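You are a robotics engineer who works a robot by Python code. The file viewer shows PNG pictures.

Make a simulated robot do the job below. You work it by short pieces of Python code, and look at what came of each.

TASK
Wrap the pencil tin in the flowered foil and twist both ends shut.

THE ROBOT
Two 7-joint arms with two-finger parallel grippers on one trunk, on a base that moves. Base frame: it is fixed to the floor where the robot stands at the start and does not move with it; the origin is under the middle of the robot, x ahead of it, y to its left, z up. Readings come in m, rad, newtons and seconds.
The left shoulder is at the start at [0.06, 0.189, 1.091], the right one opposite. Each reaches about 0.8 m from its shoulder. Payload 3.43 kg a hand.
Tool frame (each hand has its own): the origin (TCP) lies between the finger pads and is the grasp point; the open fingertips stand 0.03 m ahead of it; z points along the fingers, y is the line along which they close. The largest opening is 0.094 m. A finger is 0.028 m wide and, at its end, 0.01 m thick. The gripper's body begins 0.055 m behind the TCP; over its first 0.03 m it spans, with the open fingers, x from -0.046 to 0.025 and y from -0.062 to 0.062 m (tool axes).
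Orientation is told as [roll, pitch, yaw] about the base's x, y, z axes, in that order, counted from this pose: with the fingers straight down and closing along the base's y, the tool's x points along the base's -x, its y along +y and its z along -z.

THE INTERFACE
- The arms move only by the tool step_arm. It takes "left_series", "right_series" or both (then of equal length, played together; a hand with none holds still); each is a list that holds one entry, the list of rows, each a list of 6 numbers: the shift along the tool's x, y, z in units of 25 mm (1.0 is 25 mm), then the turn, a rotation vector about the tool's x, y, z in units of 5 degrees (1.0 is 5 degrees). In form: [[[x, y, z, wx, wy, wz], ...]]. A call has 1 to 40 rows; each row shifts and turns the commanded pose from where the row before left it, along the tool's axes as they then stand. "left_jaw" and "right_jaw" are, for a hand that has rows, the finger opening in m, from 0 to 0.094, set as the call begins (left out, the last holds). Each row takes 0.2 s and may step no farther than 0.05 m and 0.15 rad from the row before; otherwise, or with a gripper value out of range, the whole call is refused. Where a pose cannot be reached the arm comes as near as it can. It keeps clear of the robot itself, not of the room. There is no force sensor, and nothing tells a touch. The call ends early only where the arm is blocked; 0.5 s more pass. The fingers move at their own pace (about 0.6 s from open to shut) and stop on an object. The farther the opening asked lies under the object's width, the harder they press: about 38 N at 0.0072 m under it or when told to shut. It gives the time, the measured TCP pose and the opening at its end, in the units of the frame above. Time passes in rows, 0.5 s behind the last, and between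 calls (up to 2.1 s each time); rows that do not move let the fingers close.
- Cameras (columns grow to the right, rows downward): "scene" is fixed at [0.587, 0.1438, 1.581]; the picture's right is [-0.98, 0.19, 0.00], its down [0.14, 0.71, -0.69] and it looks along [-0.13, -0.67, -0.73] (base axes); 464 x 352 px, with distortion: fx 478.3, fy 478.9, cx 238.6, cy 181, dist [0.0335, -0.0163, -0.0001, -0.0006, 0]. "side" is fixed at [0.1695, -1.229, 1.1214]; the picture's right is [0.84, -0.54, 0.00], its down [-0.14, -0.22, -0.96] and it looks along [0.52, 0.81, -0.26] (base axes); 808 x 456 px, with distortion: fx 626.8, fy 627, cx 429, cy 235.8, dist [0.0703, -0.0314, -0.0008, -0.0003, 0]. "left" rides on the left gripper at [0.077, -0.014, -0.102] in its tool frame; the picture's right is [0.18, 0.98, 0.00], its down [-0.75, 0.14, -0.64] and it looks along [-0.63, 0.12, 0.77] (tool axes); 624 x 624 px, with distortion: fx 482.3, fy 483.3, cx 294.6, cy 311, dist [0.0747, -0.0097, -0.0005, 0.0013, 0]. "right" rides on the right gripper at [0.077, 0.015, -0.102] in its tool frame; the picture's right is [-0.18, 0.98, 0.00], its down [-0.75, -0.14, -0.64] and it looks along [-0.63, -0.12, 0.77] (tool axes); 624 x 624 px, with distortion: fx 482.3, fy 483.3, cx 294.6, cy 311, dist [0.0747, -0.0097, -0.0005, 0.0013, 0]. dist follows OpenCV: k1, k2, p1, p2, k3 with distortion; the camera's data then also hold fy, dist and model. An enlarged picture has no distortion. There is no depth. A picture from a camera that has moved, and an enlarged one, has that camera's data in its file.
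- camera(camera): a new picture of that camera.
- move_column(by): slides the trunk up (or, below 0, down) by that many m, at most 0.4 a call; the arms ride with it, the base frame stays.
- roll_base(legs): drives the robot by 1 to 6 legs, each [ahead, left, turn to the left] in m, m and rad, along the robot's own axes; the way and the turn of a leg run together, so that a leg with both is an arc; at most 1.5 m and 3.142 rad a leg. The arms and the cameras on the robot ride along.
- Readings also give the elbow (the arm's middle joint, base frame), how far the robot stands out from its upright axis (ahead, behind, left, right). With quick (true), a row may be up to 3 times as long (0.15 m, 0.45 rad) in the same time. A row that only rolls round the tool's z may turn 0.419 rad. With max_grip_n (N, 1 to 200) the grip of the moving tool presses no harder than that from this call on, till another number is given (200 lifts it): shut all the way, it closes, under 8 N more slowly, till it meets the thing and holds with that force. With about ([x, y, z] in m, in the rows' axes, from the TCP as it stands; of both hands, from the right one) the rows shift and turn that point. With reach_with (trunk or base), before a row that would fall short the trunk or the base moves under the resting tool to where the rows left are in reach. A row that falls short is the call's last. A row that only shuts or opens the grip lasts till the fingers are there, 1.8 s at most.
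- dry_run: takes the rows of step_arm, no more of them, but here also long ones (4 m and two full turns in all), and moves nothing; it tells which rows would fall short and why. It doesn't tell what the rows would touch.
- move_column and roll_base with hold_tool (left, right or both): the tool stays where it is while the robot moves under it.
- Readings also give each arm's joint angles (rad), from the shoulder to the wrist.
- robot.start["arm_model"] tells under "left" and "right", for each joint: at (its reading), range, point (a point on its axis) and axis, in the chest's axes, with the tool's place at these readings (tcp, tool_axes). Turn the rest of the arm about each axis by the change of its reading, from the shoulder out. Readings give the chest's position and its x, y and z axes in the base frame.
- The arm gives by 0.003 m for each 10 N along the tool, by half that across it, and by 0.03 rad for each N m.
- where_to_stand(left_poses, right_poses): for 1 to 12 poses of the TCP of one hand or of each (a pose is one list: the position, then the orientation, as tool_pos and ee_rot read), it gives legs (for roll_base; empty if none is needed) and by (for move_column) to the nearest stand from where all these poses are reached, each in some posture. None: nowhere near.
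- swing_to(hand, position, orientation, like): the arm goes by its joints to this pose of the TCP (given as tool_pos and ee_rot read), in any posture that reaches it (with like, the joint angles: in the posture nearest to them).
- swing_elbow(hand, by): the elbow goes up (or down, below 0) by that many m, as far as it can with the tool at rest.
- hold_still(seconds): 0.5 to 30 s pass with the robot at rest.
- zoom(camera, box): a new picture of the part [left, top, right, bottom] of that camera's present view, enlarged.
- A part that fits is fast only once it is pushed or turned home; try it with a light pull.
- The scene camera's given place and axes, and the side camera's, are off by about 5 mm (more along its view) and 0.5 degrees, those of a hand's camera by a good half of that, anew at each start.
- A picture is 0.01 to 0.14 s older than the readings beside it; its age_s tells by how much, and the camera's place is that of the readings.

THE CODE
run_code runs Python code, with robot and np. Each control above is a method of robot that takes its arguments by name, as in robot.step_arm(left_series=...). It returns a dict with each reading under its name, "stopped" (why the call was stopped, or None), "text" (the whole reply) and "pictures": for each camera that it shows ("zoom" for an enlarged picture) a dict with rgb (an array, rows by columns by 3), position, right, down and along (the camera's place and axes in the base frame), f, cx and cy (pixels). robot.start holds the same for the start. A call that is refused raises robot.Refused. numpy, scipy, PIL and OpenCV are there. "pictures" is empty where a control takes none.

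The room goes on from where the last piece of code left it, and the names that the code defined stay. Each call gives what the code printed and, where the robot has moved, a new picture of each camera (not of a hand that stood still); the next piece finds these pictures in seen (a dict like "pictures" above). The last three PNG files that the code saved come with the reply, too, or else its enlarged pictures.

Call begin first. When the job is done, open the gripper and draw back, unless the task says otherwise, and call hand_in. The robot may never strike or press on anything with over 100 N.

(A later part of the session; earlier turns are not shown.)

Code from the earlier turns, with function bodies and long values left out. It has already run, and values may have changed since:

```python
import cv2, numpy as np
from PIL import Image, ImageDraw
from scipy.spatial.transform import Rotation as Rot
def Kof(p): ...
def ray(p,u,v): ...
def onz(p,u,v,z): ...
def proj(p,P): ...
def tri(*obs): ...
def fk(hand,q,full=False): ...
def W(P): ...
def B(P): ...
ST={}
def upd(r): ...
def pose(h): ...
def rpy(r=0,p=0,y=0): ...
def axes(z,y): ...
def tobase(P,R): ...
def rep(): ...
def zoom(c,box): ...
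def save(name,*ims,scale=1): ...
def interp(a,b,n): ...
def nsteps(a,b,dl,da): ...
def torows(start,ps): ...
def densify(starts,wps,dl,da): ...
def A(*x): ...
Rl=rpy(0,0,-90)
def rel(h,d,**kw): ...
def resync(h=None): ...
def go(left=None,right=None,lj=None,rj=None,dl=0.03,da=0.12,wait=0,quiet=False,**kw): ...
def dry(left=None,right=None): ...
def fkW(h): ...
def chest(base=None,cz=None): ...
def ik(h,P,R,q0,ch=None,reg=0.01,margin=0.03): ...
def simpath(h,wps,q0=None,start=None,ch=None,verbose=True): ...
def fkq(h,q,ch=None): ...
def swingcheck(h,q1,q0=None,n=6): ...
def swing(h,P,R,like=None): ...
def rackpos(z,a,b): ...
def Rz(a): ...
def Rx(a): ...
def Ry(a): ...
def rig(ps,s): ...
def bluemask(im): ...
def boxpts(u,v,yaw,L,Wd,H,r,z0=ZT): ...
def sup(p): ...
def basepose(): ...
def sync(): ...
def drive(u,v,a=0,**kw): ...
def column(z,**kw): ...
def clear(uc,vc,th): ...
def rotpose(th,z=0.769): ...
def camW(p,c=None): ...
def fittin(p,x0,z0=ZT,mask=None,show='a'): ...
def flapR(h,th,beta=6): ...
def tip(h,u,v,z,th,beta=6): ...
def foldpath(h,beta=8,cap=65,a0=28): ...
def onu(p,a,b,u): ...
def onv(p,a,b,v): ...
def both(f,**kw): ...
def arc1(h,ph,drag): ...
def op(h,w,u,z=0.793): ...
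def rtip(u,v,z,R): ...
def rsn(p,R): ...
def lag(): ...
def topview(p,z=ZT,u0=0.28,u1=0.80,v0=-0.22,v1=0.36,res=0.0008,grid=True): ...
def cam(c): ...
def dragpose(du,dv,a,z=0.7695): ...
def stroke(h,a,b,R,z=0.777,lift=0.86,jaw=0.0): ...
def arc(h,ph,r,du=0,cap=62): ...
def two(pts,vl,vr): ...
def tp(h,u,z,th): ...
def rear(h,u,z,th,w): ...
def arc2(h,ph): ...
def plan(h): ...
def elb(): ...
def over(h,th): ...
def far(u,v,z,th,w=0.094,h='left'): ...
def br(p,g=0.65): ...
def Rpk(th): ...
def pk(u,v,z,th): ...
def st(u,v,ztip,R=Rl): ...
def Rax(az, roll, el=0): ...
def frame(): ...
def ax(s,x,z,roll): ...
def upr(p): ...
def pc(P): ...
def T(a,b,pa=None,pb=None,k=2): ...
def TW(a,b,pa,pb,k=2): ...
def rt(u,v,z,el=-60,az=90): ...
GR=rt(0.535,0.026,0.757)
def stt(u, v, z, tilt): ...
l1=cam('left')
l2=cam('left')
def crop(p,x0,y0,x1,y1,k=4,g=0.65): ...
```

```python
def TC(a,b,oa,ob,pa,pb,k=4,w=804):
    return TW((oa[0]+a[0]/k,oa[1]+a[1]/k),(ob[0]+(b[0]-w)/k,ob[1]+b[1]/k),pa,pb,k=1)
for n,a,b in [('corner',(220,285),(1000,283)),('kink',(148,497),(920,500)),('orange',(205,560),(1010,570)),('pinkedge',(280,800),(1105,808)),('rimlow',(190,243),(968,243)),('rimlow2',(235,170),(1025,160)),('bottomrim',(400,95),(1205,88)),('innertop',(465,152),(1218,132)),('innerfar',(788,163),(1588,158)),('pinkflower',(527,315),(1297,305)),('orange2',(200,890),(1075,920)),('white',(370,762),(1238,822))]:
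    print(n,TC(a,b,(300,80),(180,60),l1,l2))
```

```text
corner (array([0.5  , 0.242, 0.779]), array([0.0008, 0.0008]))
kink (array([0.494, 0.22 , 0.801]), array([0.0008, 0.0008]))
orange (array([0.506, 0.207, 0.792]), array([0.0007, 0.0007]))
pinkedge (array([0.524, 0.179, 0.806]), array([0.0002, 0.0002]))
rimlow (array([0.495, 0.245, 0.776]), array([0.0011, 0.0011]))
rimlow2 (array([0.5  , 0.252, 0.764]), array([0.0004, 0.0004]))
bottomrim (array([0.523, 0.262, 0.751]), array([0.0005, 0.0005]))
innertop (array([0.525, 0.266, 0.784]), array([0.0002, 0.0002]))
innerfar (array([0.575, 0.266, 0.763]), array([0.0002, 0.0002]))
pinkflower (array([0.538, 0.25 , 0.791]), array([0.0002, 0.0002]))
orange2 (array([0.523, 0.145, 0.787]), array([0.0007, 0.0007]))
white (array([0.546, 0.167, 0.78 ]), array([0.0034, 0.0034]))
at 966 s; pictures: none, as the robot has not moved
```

```python
w1=[st(0.50,0.24,0.91,rpy(0,0,-np.pi/4)) if False else st(0.50,0.24,0.91,Rot.from_euler('z',45,degrees=True).as_matrix()@Rl), pk(0.47,0.22,0.86,15)]
print(w1[1])
simpath('left',w1+[pk(0.47,0.16,0.86,15)])
```

```text
(array([0.441 , 0.22  , 0.8678]), array([[-0.2588,  0.    ,  0.9659],
       [ 0.    ,  1.    ,  0.    ],
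       [-0.9659,  0.    , -0.2588]]))
  [0.5  0.24 0.94] q [ 0.04  0.7   0.24  1.82 -0.    0.38 -0.82] err 0.0002
  [0.441 0.22  0.868] q [ 0.16  0.17  1.63  1.33  2.83  0.93 -2.97] err 0.115
  [0.441 0.16  0.868] q [ 0.04  0.18  1.63  1.32  2.83  0.93 -2.97] err 0.1255
at 966 s; pictures: none, as the robot has not moved
```

```python
w1=[st(0.50,0.24,0.91,Rot.from_euler('z',45,degrees=True).as_matrix()@Rl), pk(0.47,0.22,0.86,85)]
q,e=simpath('left',w1+[pk(0.47,0.16,0.86,85)])
if e<0.003:
    go(left=w1,dl=0.03); l1=cam('left')
    go(left=pk(0.47,0.17,0.86,85)); l2=cam('left')
    save('c',br(l1),br(l2),scale=1.5)
```

```text
[0.5  0.24 0.94] q [ 0.04  0.7   0.24  1.82 -0.    0.38 -0.82] err 0.0002
  [0.467 0.22  0.89 ] q [-0.01  0.74  0.35  1.92 -0.05  0.05  0.06] err 0.0001
  [0.467 0.16  0.89 ] q [-0.19  0.7   0.43  1.84 -0.2   0.09  0.4 ] err 0.0002
left at [0.4677 0.2181 0.8919] err [ 0.3 -1.9  2. ] ang [-0.1  0.2  0.4] w 0.0937 q [-0.01  0.71  0.38  1.91 -0.01  0.06  0.04]
left at [0.4668 0.1685 0.8919] err [-0.5 -1.5  2. ] ang [-0.1  0.1  0.2] w 0.0937 q [-0.16  0.69  0.43  1.86 -0.16  0.08  0.33]
at 973 s; pictures: scene, left, side, c.png
```

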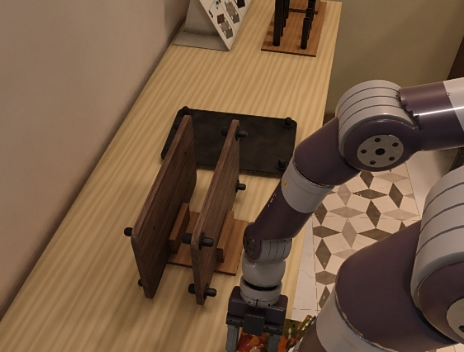

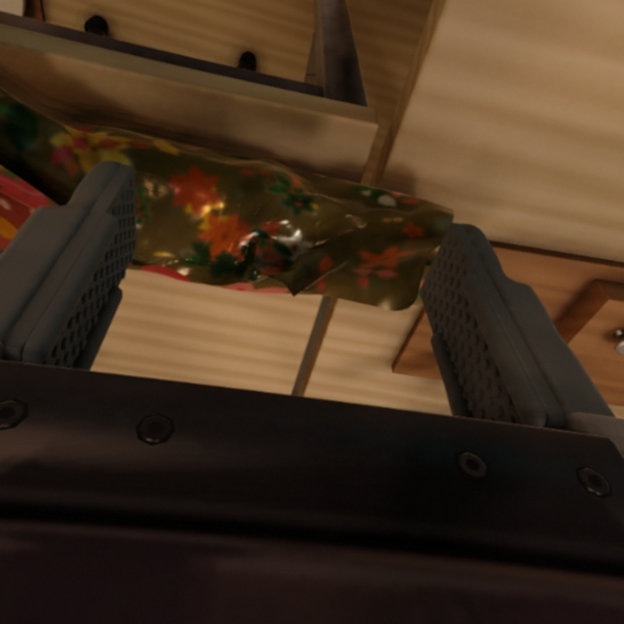

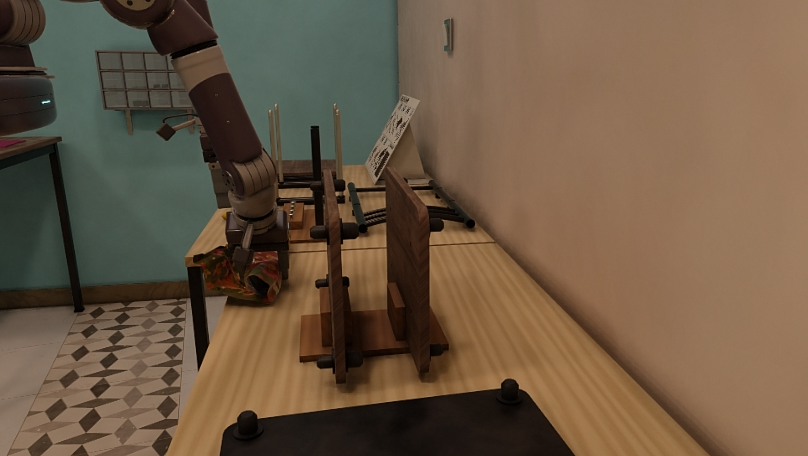

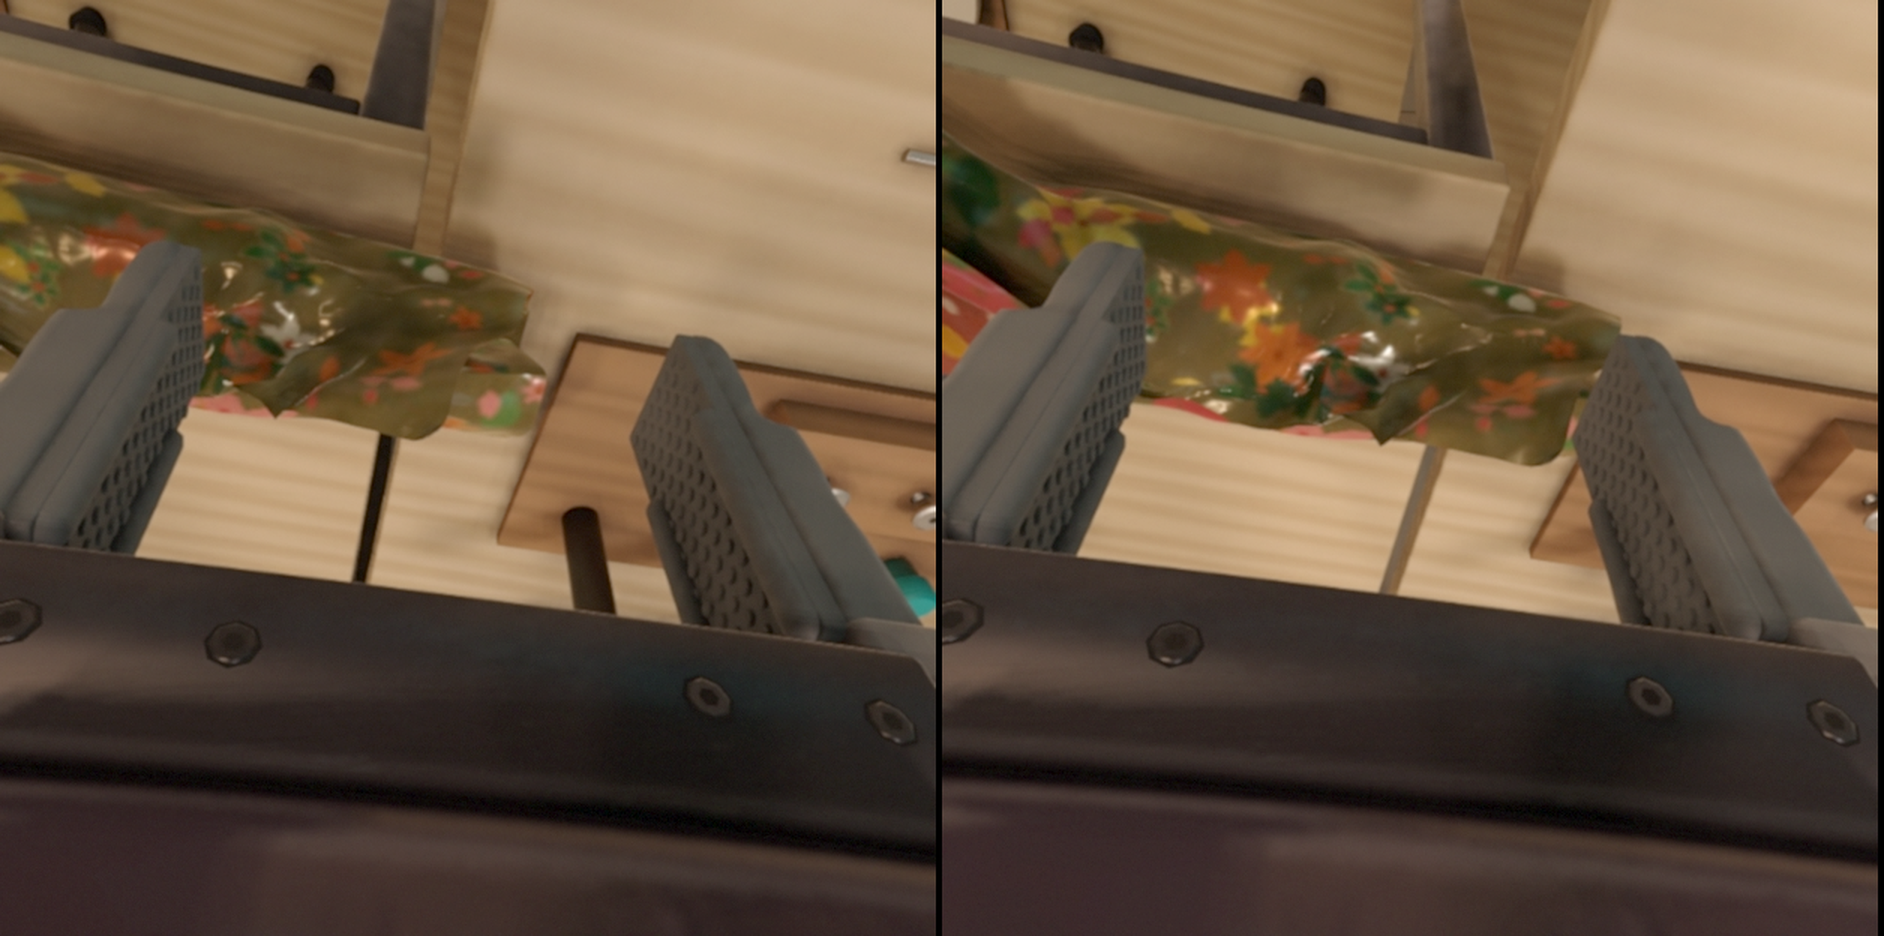

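```python
for n,a,b in [('corner',(428,438),(1550,465)),('kink',(276,415),(1381,443)),('orange',(412,360),(1512,387)),('smallor',(466,318),(1560,348)),('white',(435,273),(1522,303)),('green',(278,262),(1382,292)),('pinks',(388,385),(1503,411)),('rimbot',(532,292),(1620,322))]:
    print(n,TW(a,(b[0]-942,b[1]),l1,l2,k=1.5))
```

```text
corner (array([0.507, 0.223, 0.845]), array([0.0005, 0.0005]))
kink (array([0.528, 0.18 , 0.822]), array([0.001, 0.001]))
orange (array([0.51 , 0.217, 0.808]), array([0.0007, 0.0007]))
smallor (array([0.502, 0.232, 0.794]), array([0.0012, 0.0012]))
white (array([0.5  , 0.222, 0.773]), array([0.0012, 0.0012]))
green (array([0.498, 0.174, 0.787]), array([0.0005, 0.0005]))
pinks (array([0.505, 0.211, 0.828]), array([0.0003, 0.0003]))
rimbot (array([0.496, 0.253, 0.781]), array([0.0013, 0.0013]))
at 973 s; pictures: none, as the robot has not moved
```

```python
go(left=[st(0.49,0.21,0.885,Rot.from_euler('z',45,degrees=True).as_matrix()@Rl),st(0.509,0.212,0.875)],lj=0.045)
l0=cam('left')
go(left=st(0.509,0.212,0.84),dl=0.01); l1=cam('left')
go(left=st(0.509,0.212,0.819),dl=0.007); l2=cam('left')
save('c',br(l0),br(l1),br(l2))
```

```text
left at [0.5087 0.2118 0.906 ] err [-0.3 -0.2  1. ] ang [0.2 0.  0.2] w 0.0446 q [-0.03  0.78  0.29  1.72 -0.01  0.35 -1.52]
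left at [0.5087 0.2106 0.8729] err [-0.3 -1.4  2.9] ang [0.2 0.2 0. ] w 0.0446 q [-0.03  0.87  0.31  1.67 -0.01  0.29 -1.52]
left at [0.5082 0.2106 0.8501] err [-0.8 -1.4  1.1] ang [0.2 0.2 0. ] w 0.0446 q [-0.03  0.93  0.32  1.63 -0.01  0.26 -1.52]
at 981 s; pictures: scene, left, side, c.png
```

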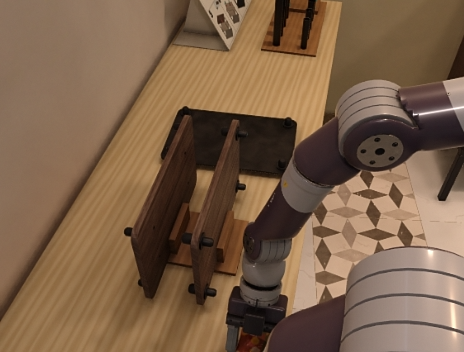

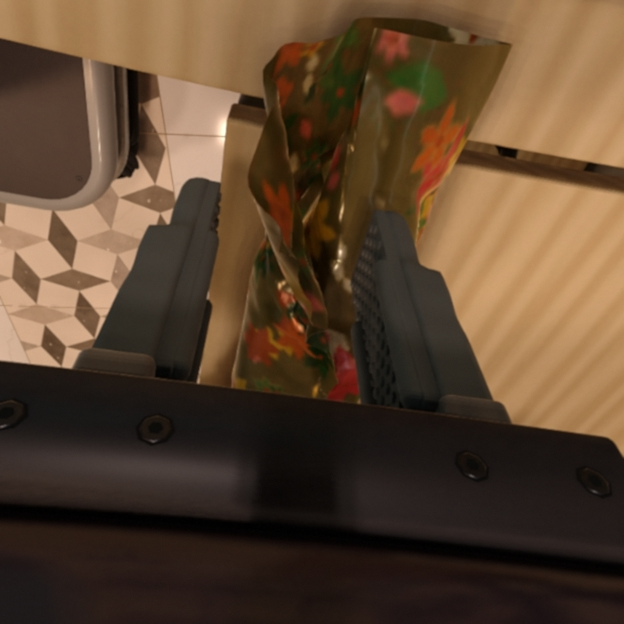

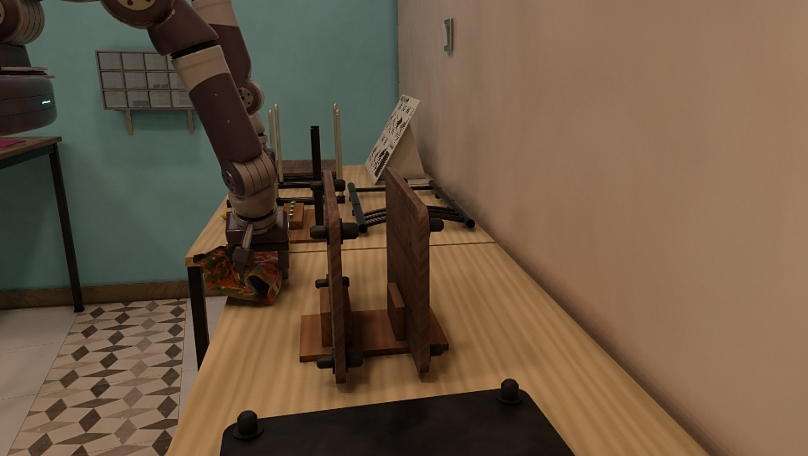

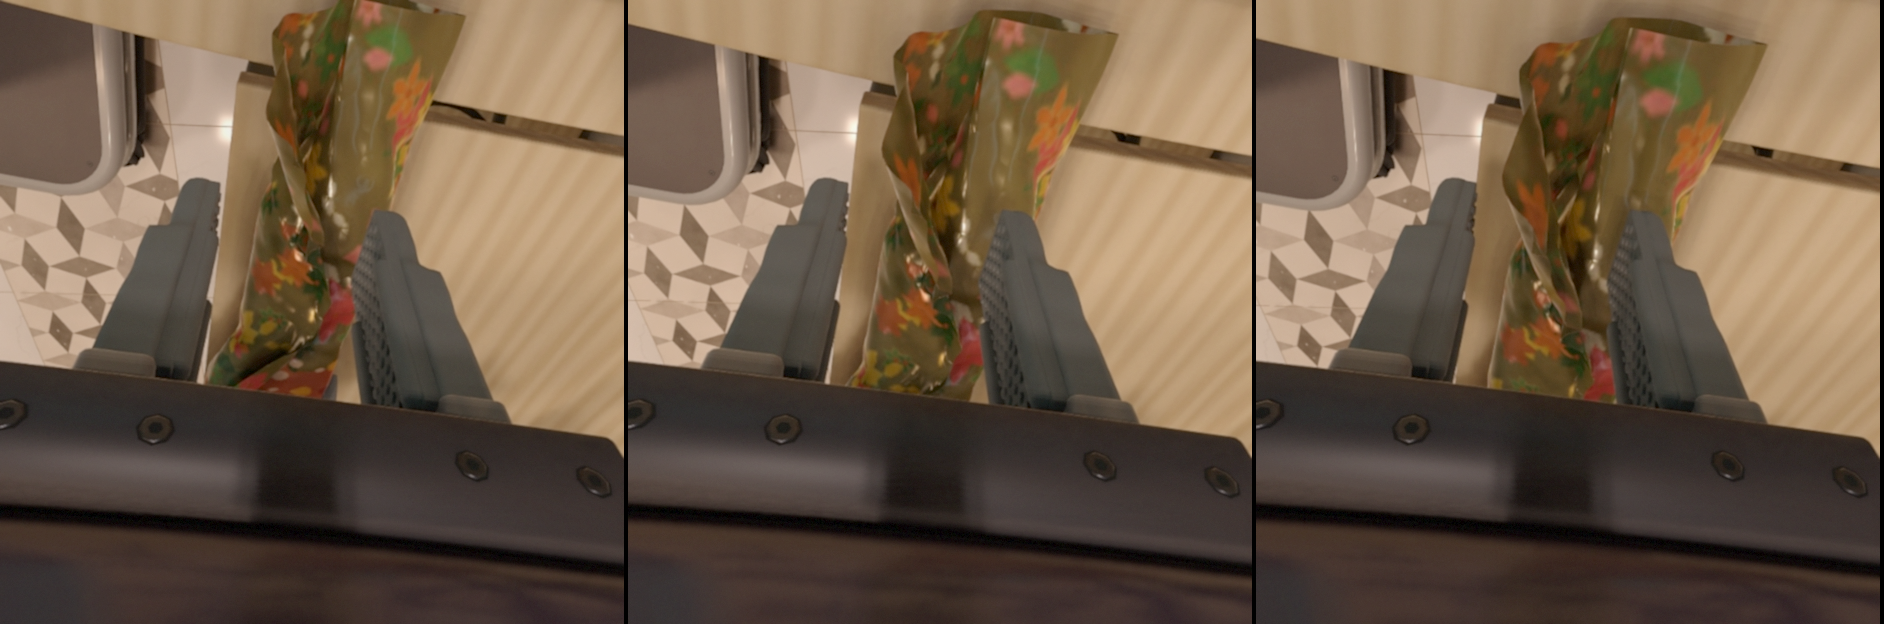

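```python
P0=st(0.508,0.213,0.817)
for j in (0.025,0.012,0.007,0.003):
    go(left=P0,lj=j,wait=2,quiet=True)
print(ST['left_gripper_width'])
l0=cam('left')
go(left=[st(0.525,0.224,0.815),st(0.542,0.232,0.806)],dl=0.005); l1=cam('left')
go(left=[st(0.556,0.236,0.797)],dl=0.005); l2=cam('left')
save('c',br(l0),br(l1),br(l2))
```

```text
0.0053
left at [0.5415 0.2312 0.8359] err [-0.5 -0.8 -0.1] ang [0.1 0.5 0. ] w 0.0053 q [ 0.02  1.04  0.26  1.47 -0.    0.37 -1.58]
left at [0.5555 0.235  0.8278] err [-0.5 -1.   0.8] ang [0.1 0.5 0.2] w 0.0053 q [ 0.03  1.1   0.24  1.4  -0.    0.4  -1.59]
at 990 s; pictures: scene, left, side, c.png
```

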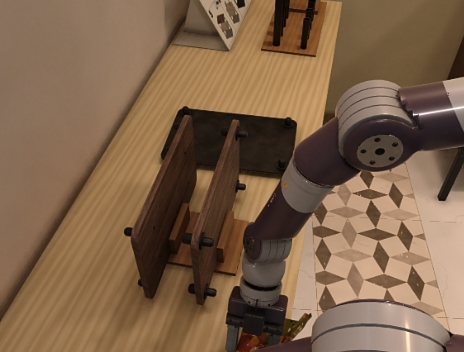

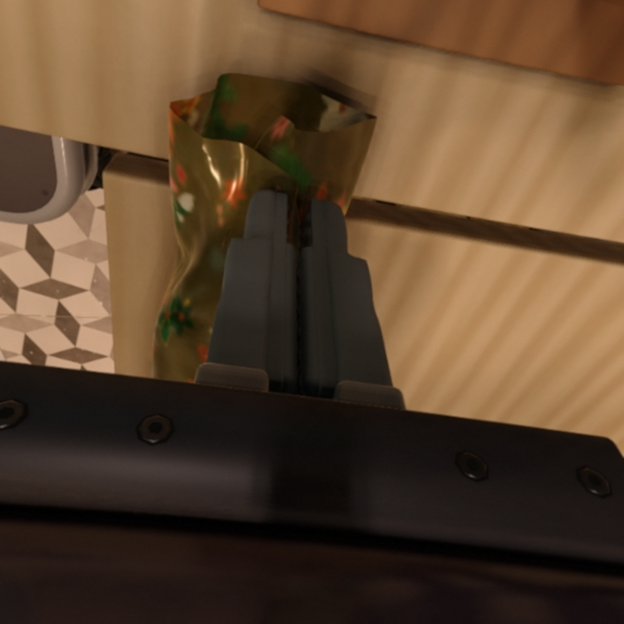

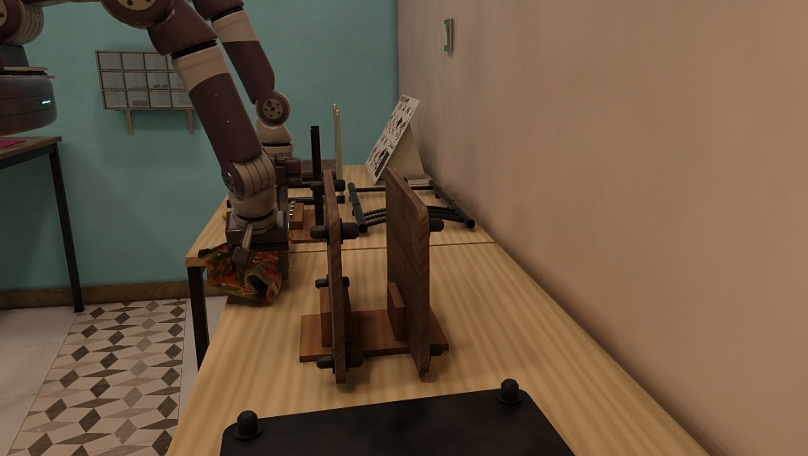

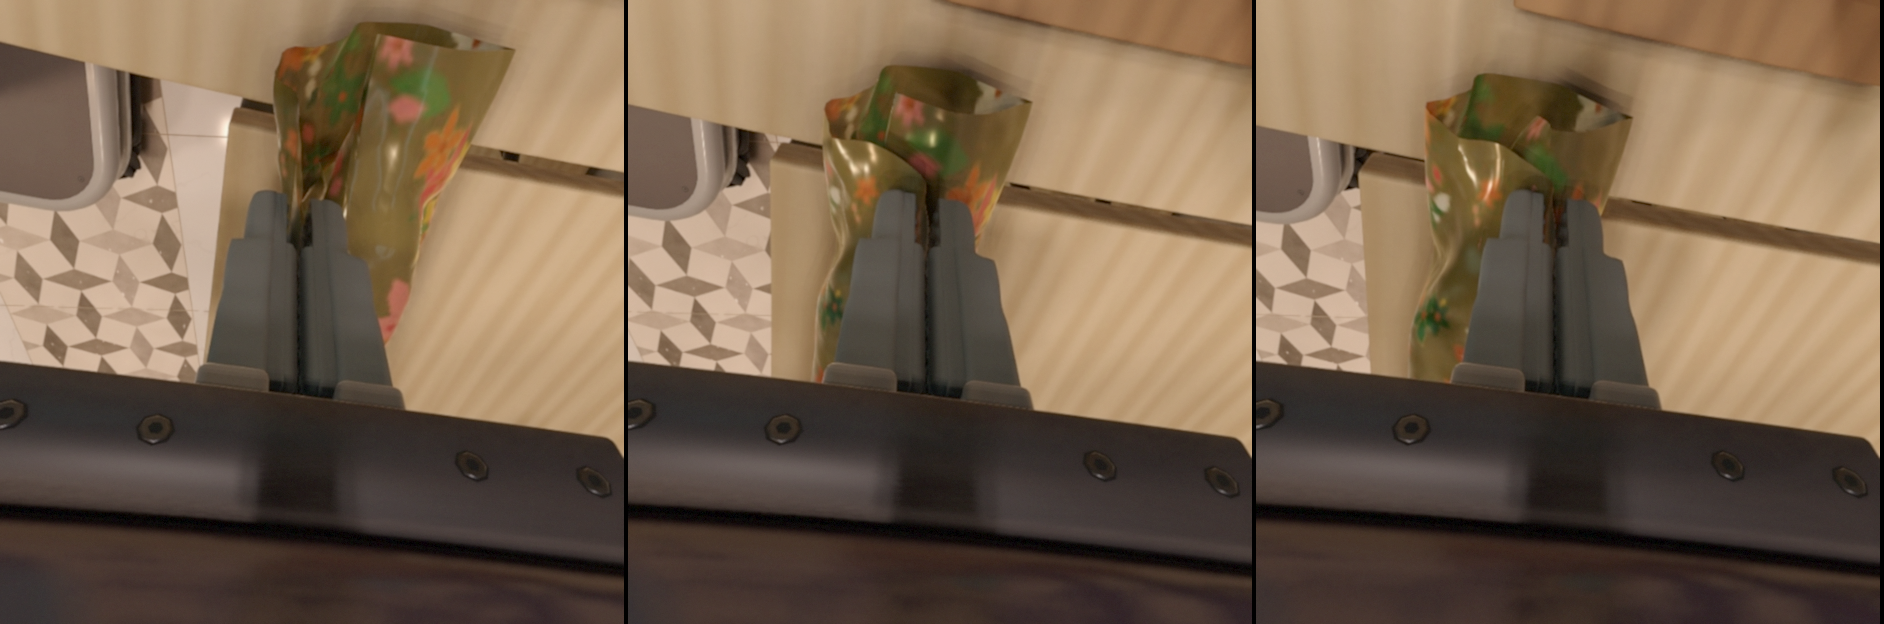

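```python
go(left=[st(0.566,0.236,0.789)],dl=0.004); l0=cam('left')
go(left=[st(0.570,0.235,0.787)],lj=0.016,dl=0.004,wait=2)
go(left=[st(0.586,0.228,0.778)],dl=0.004); l1=cam('left')
go(left=[st(0.588,0.222,0.785)],lj=0.03,dl=0.004,wait=1)
go(left=[st(0.586,0.22,0.815)],dl=0.006); l2=cam('left')
go(left=[st(0.53,0.24,0.89)],lj=0.094,dl=0.02); l3=cam('left')
save('c',br(l0),br(l1),br(l2)); save('d',br(l3),scale=1.5)
```

```text
left at [0.5653 0.2348 0.8203] err [-0.7 -1.2  1.3] ang [-0.1  0.5  0. ] w 0.0053 q [ 0.03  1.15  0.22  1.34 -0.    0.43 -1.59]
left at [0.5691 0.2339 0.817 ] err [-0.9 -1.1 -0. ] ang [0.1 0.2 0. ] w 0.0166 q [ 0.03  1.16  0.22  1.32 -0.    0.44 -1.59]
left at [0.5853 0.227  0.8091] err [-0.7 -1.   1.1] ang [0.1 0.3 0. ] w 0.0166 q [ 0.01  1.24  0.18  1.23 -0.    0.49 -1.57]
left at [0.5881 0.2215 0.8163] err [ 0.1 -0.5  1.3] ang [0.1 0.3 0. ] w 0.0302 q [-0.    1.22  0.18  1.23 -0.    0.51 -1.56]
left at [0.586  0.2186 0.8452] err [ 0.  -1.4  0.2] ang [0.1 0.3 0. ] w 0.0302 q [-0.01  1.13  0.19  1.3  -0.    0.52 -1.56]
left at [0.5305 0.2384 0.9191] err [ 0.5 -1.6 -0.9] ang [-0.   0.1  0.1] w 0.0941 q [ 0.04  0.79  0.27  1.64  0.    0.44 -1.61]
at 1000 s; pictures: scene, left, side, c.png, d.png
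```

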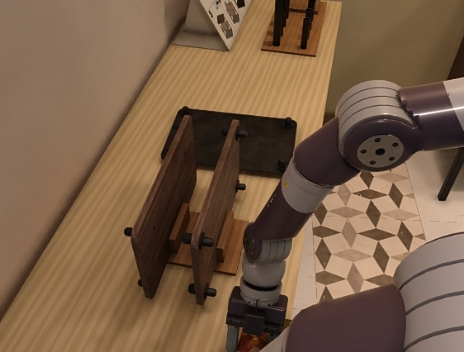

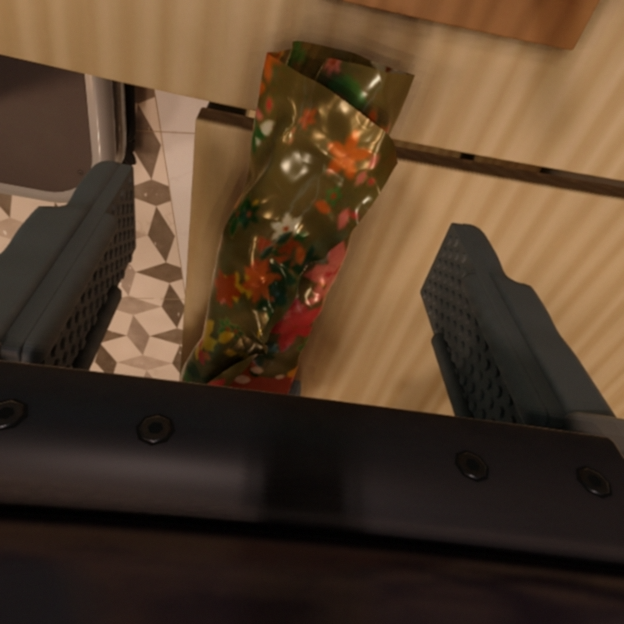

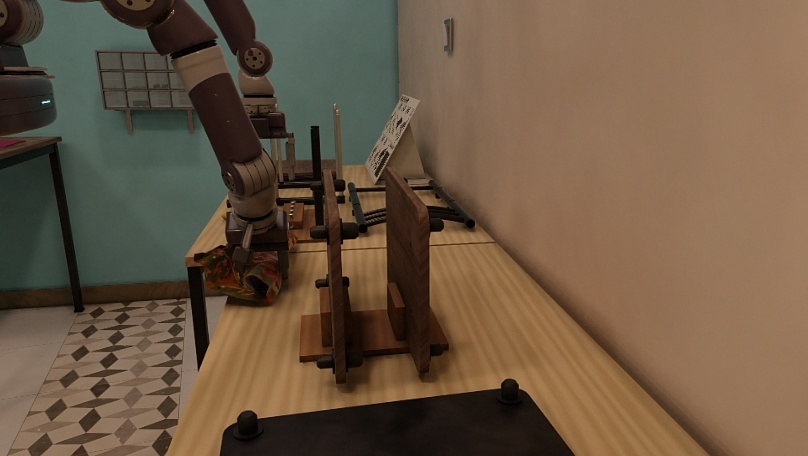

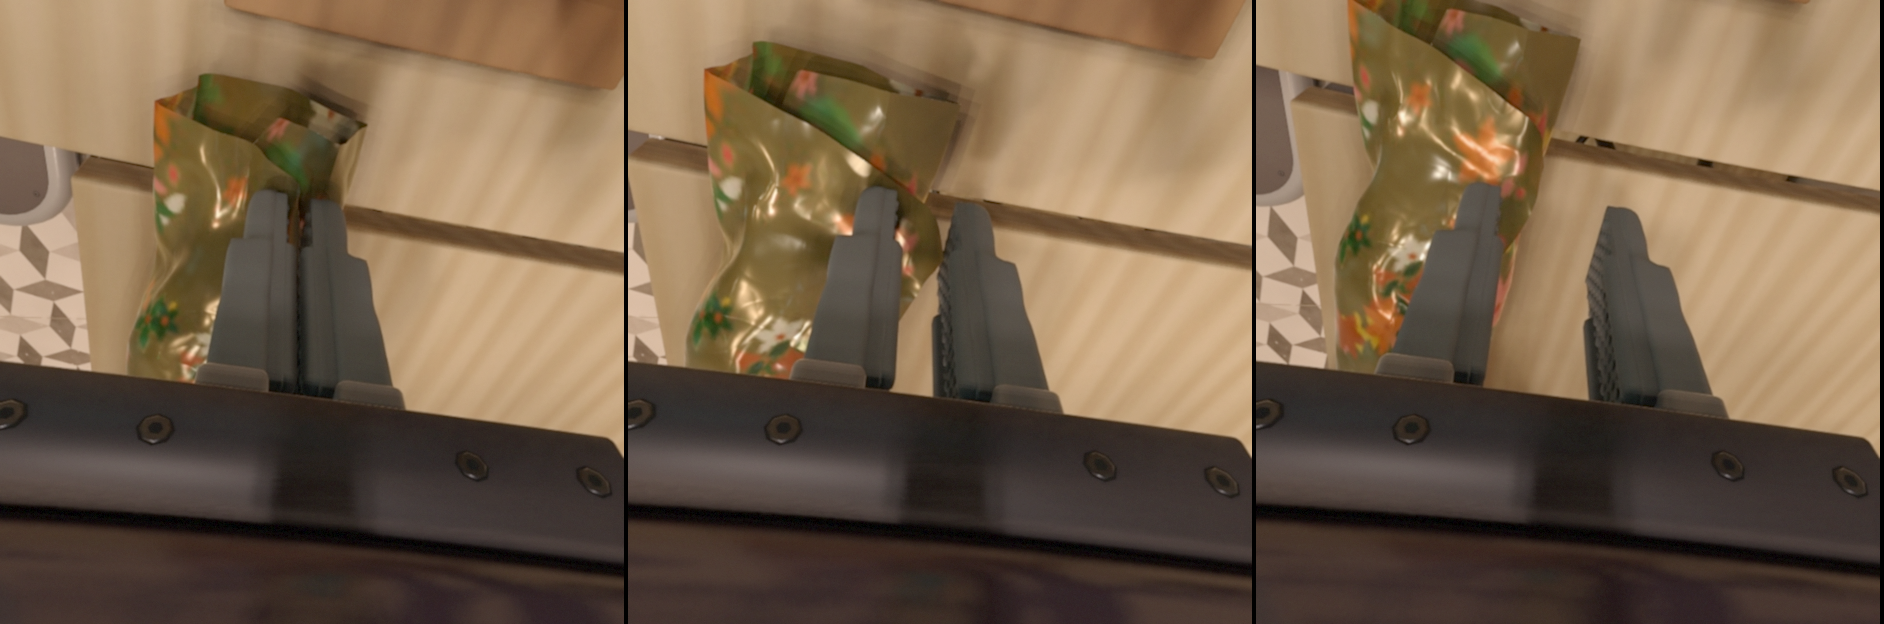

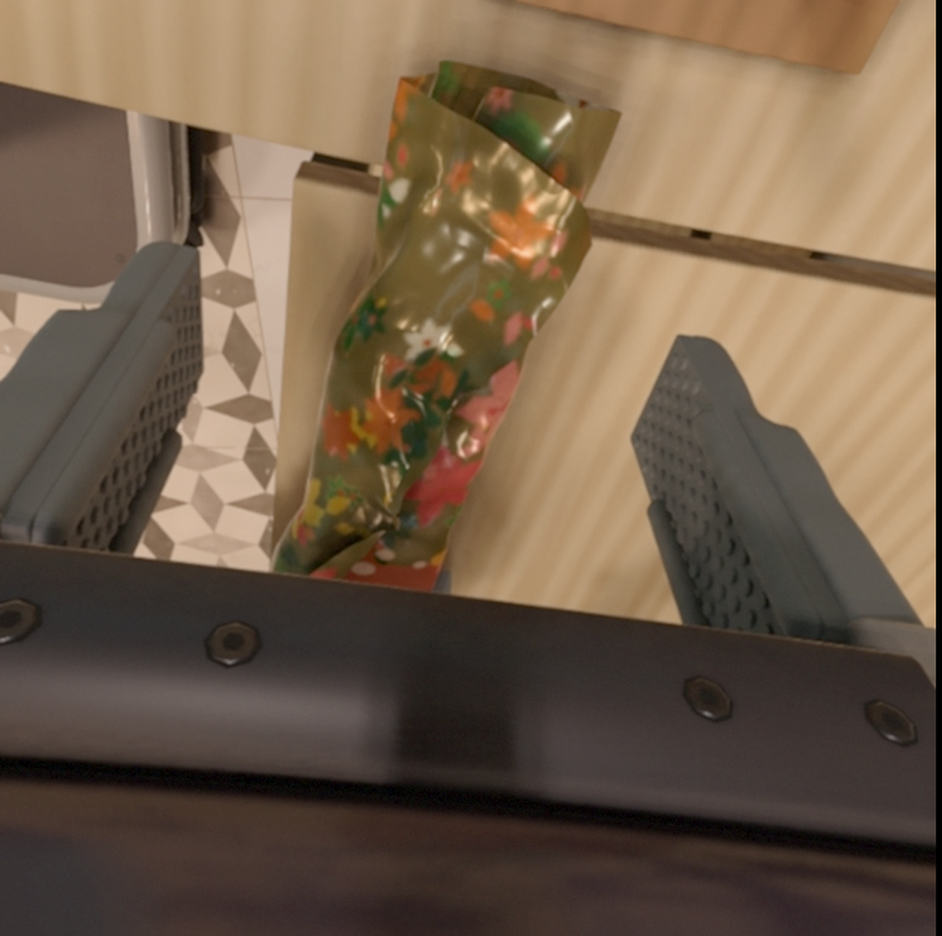

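```python
go(left=[st(0.534,0.135,0.84)],dl=0.02); l0=cam('left')
go(left=[st(0.534,0.135,0.754)],dl=0.01); l1=cam('left')
GL=st(0.535,0.135,0.754)
for j in (0.08,0.072,0.065,0.061,0.0575,0.054):
    go(left=GL,lj=j,wait=1,quiet=True); print(j,ST['left_gripper_width'],(pose('left')[0]-GL[0]).round(4))
l2=cam('left')
save('c',br(l0),br(l1),br(l2))
```

```text
left at [0.5353 0.1355 0.8705] err [1.3 0.5 0.5] ang [0.1 0.2 0.2] w 0.0941 q [-0.2   0.94  0.28  1.51 -0.    0.41 -1.36]
left at [0.5339 0.1331 0.7848] err [-0.1 -1.9  0.8] ang [-0.1  0.2  0.2] w 0.0941 q [-0.21  1.23  0.27  1.33 -0.    0.32 -1.36]
0.08 0.0798 [-0.0006 -0.0009  0.    ]
0.072 0.0722 [-0.0006 -0.0011  0.0001]
0.065 0.0649 [-0.0009 -0.0016  0.0002]
0.061 0.0613 [-0.0005 -0.0012  0.0005]
0.0575 0.0577 [ 0.0009 -0.0016  0.0011]
0.054 0.0566 [ 0.0009 -0.001   0.0016]
at 1012 s; pictures: scene, left, side, c.png
```

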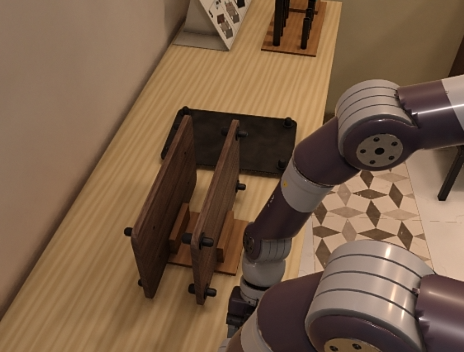

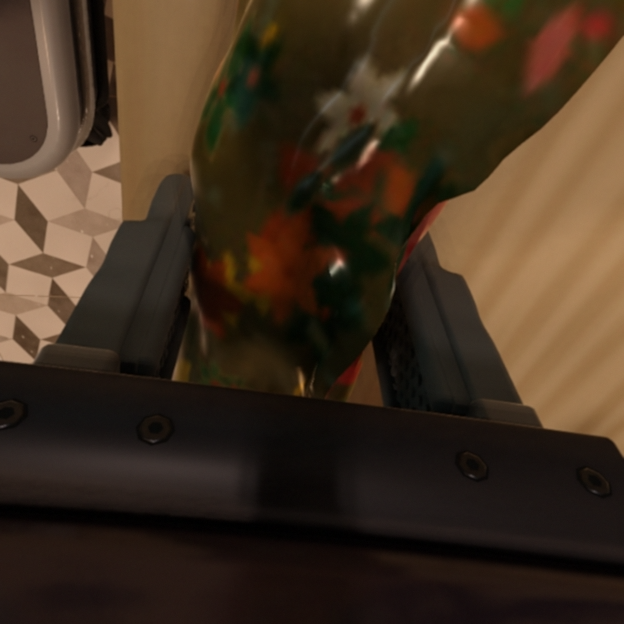

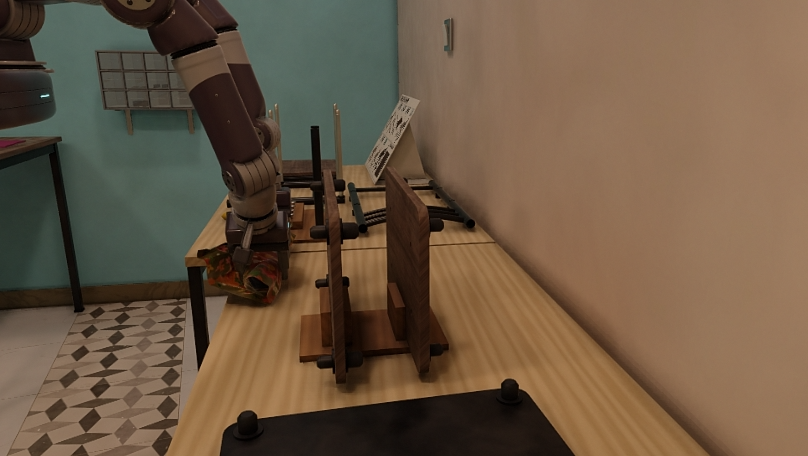

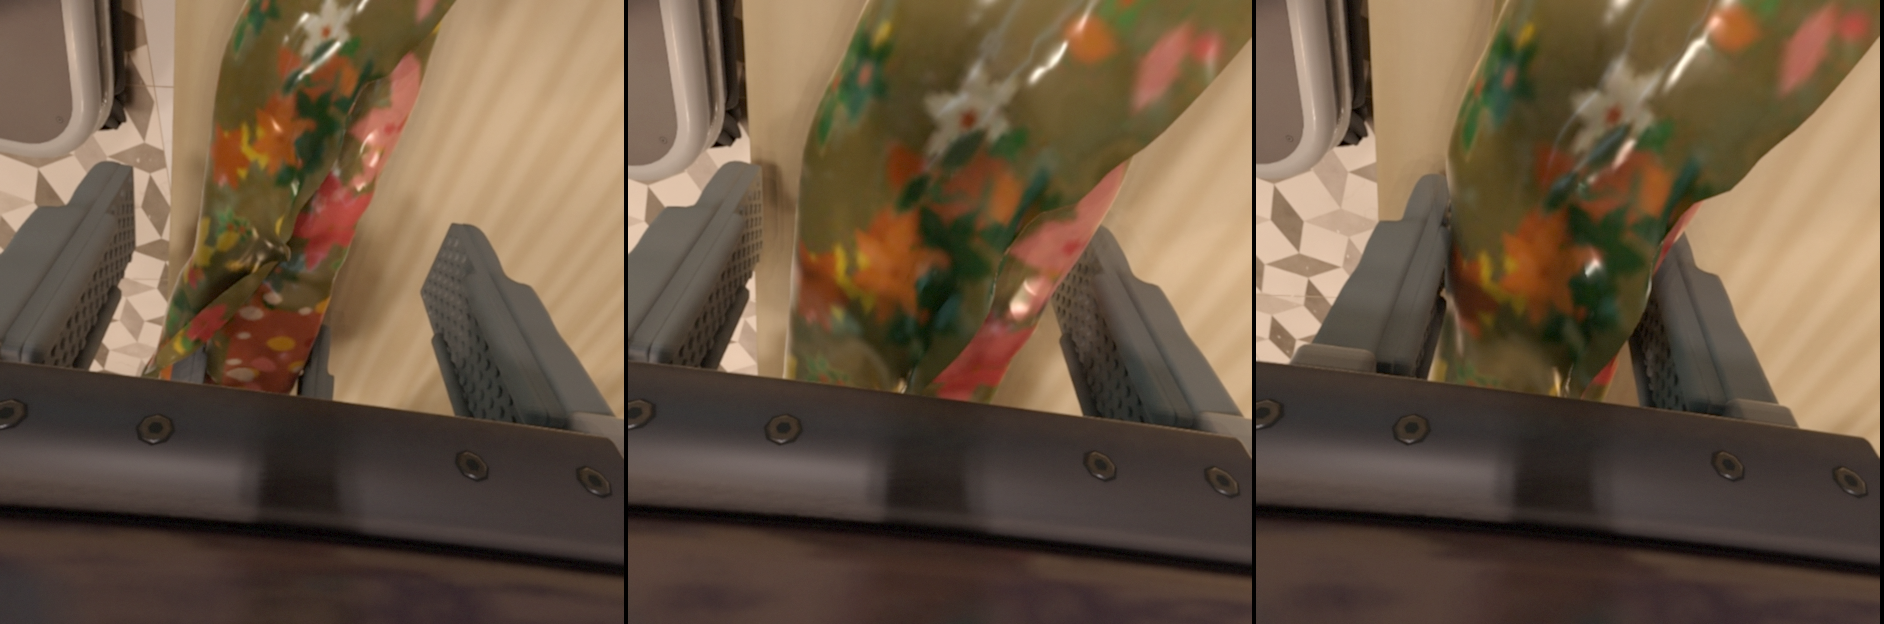

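```python
go(right=GR,rj=0.066,wait=2,quiet=True)
go(right=rt(0.535,0.018,0.771),dl=0.005); s0=zoom('side',[160,200,310,320])
go(right=rt(0.535,0.0,0.802),dl=0.008); s1=zoom('side',[160,200,310,320]); r0=cam('right')
go(right=rt(0.525,-0.035,0.865),dl=0.015); s2=zoom('side',[160,200,310,320]); r1=cam('right')
save('a',br(s0),br(s1)); save('b',br(s2)); save('c',br(r0),br(r1))
```

```text
right at [0.5354 0.0032 0.7957] err [ 0.4  0.2 -1.3] ang [ 0.3 -0.  -0.1] w 0.0664 q [-0.13  1.2   0.42  1.2  -1.97 -0.57  0.62]
right at [ 0.5361 -0.0171  0.8277] err [ 1.1 -2.1 -0.3] ang [-0.  -0.1 -0.3] w 0.0664 q [-0.09  1.1   0.43  1.29 -2.01 -0.58  0.62]
right at [ 0.5258 -0.0505  0.8895] err [ 0.8 -0.5 -1.5] ang [ 0.  -0.1 -0.3] w 0.0664 q [-0.    0.89  0.44  1.48 -2.09 -0.61  0.62]
at 1017 s; pictures: scene, right, side, a.png, b.png, c.png
```

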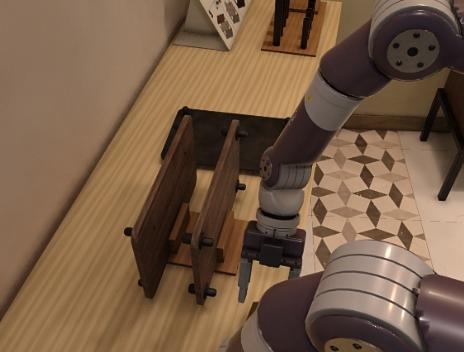

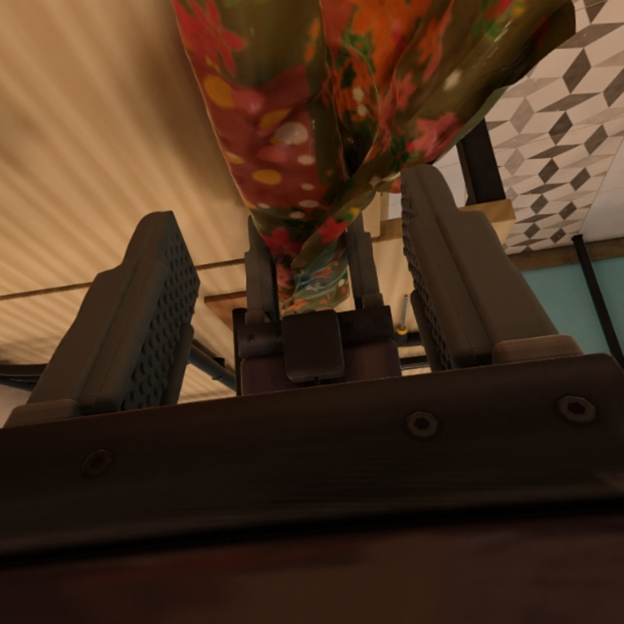

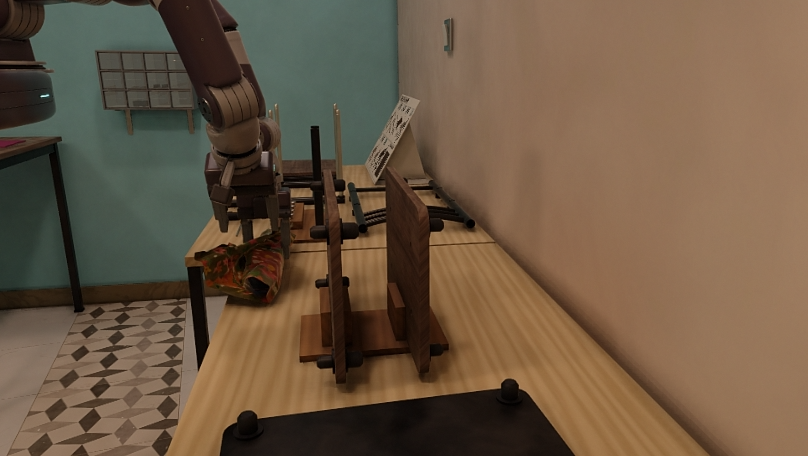

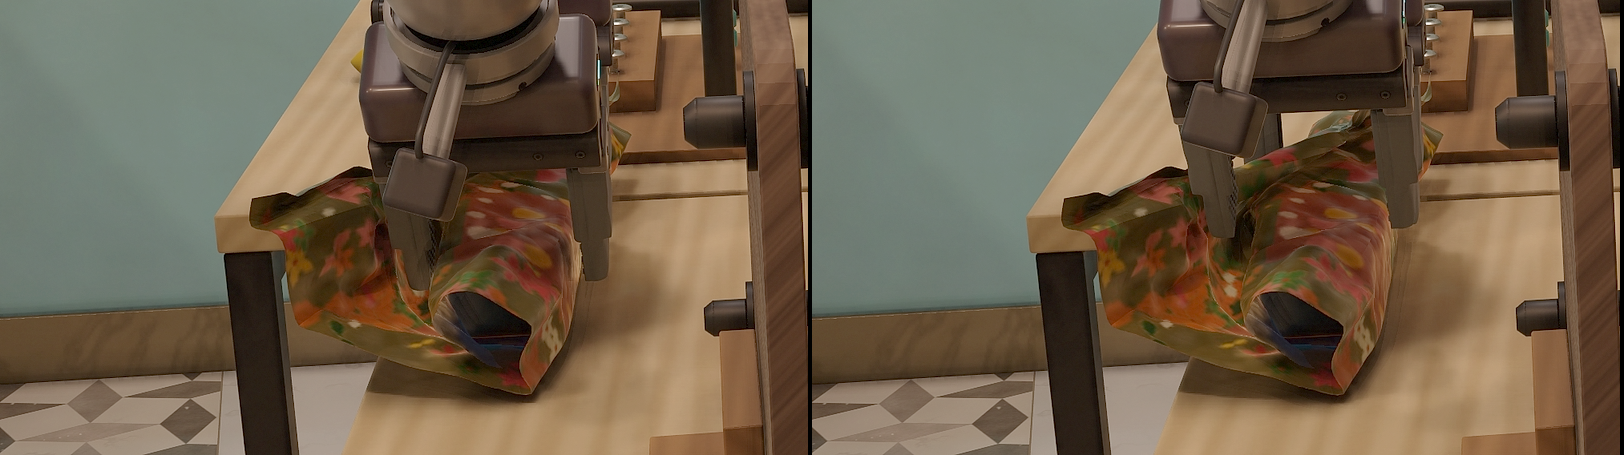

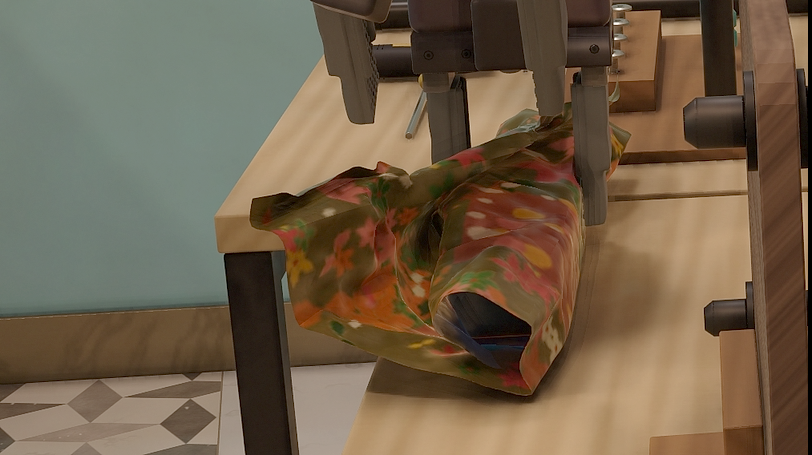

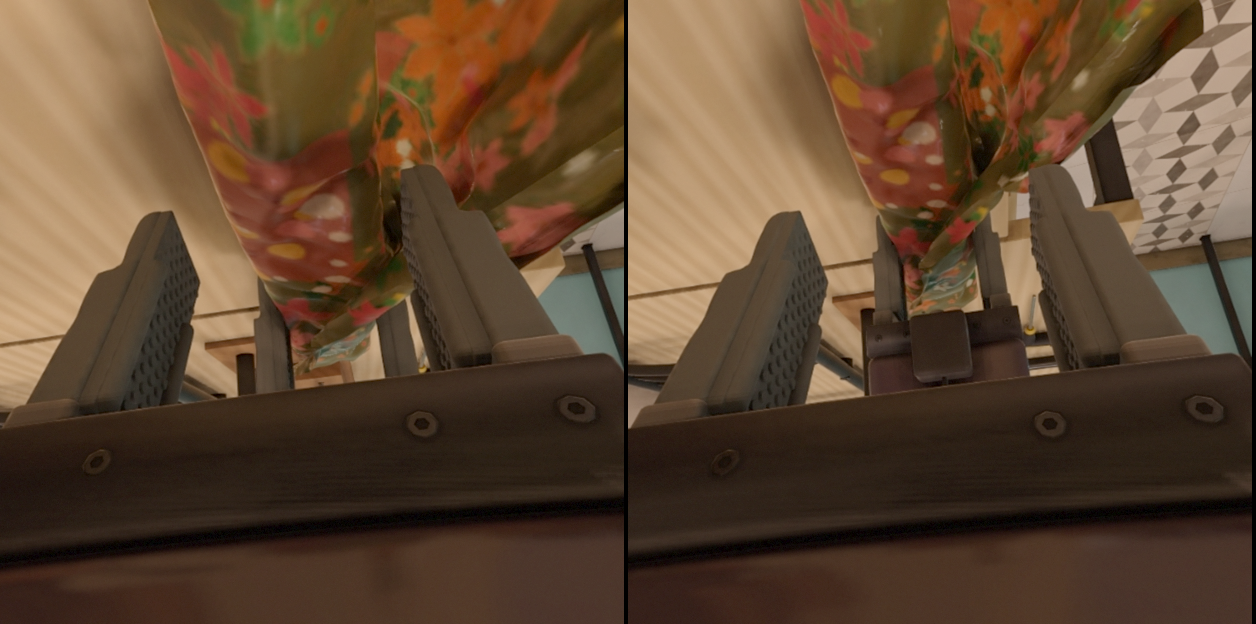

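```python
go(right=rt(0.51,-0.09,0.87,-70),rj=0.094); r2=cam('right')
go(right=rt(0.45,-0.09,0.87,-70)); r3=cam('right')
save('c',br(r2),br(r3),scale=1.5)
```

```text
right at [ 0.5104 -0.1008  0.8985] err [ 0.4 -0.5  0.3] ang [ 0.1 -0.2  0.2] w 0.0941 q [ 0.04  0.81  0.41  1.6  -2.3  -0.48  0.75]
right at [ 0.4507 -0.1016  0.8987] err [ 0.7 -1.3  0.5] ang [-0.2 -0.3  0.1] w 0.0941 q [ 0.04  0.63  0.61  1.73 -2.04 -0.39  0.44]
at 1019 s; pictures: scene, right, side, c.png
```

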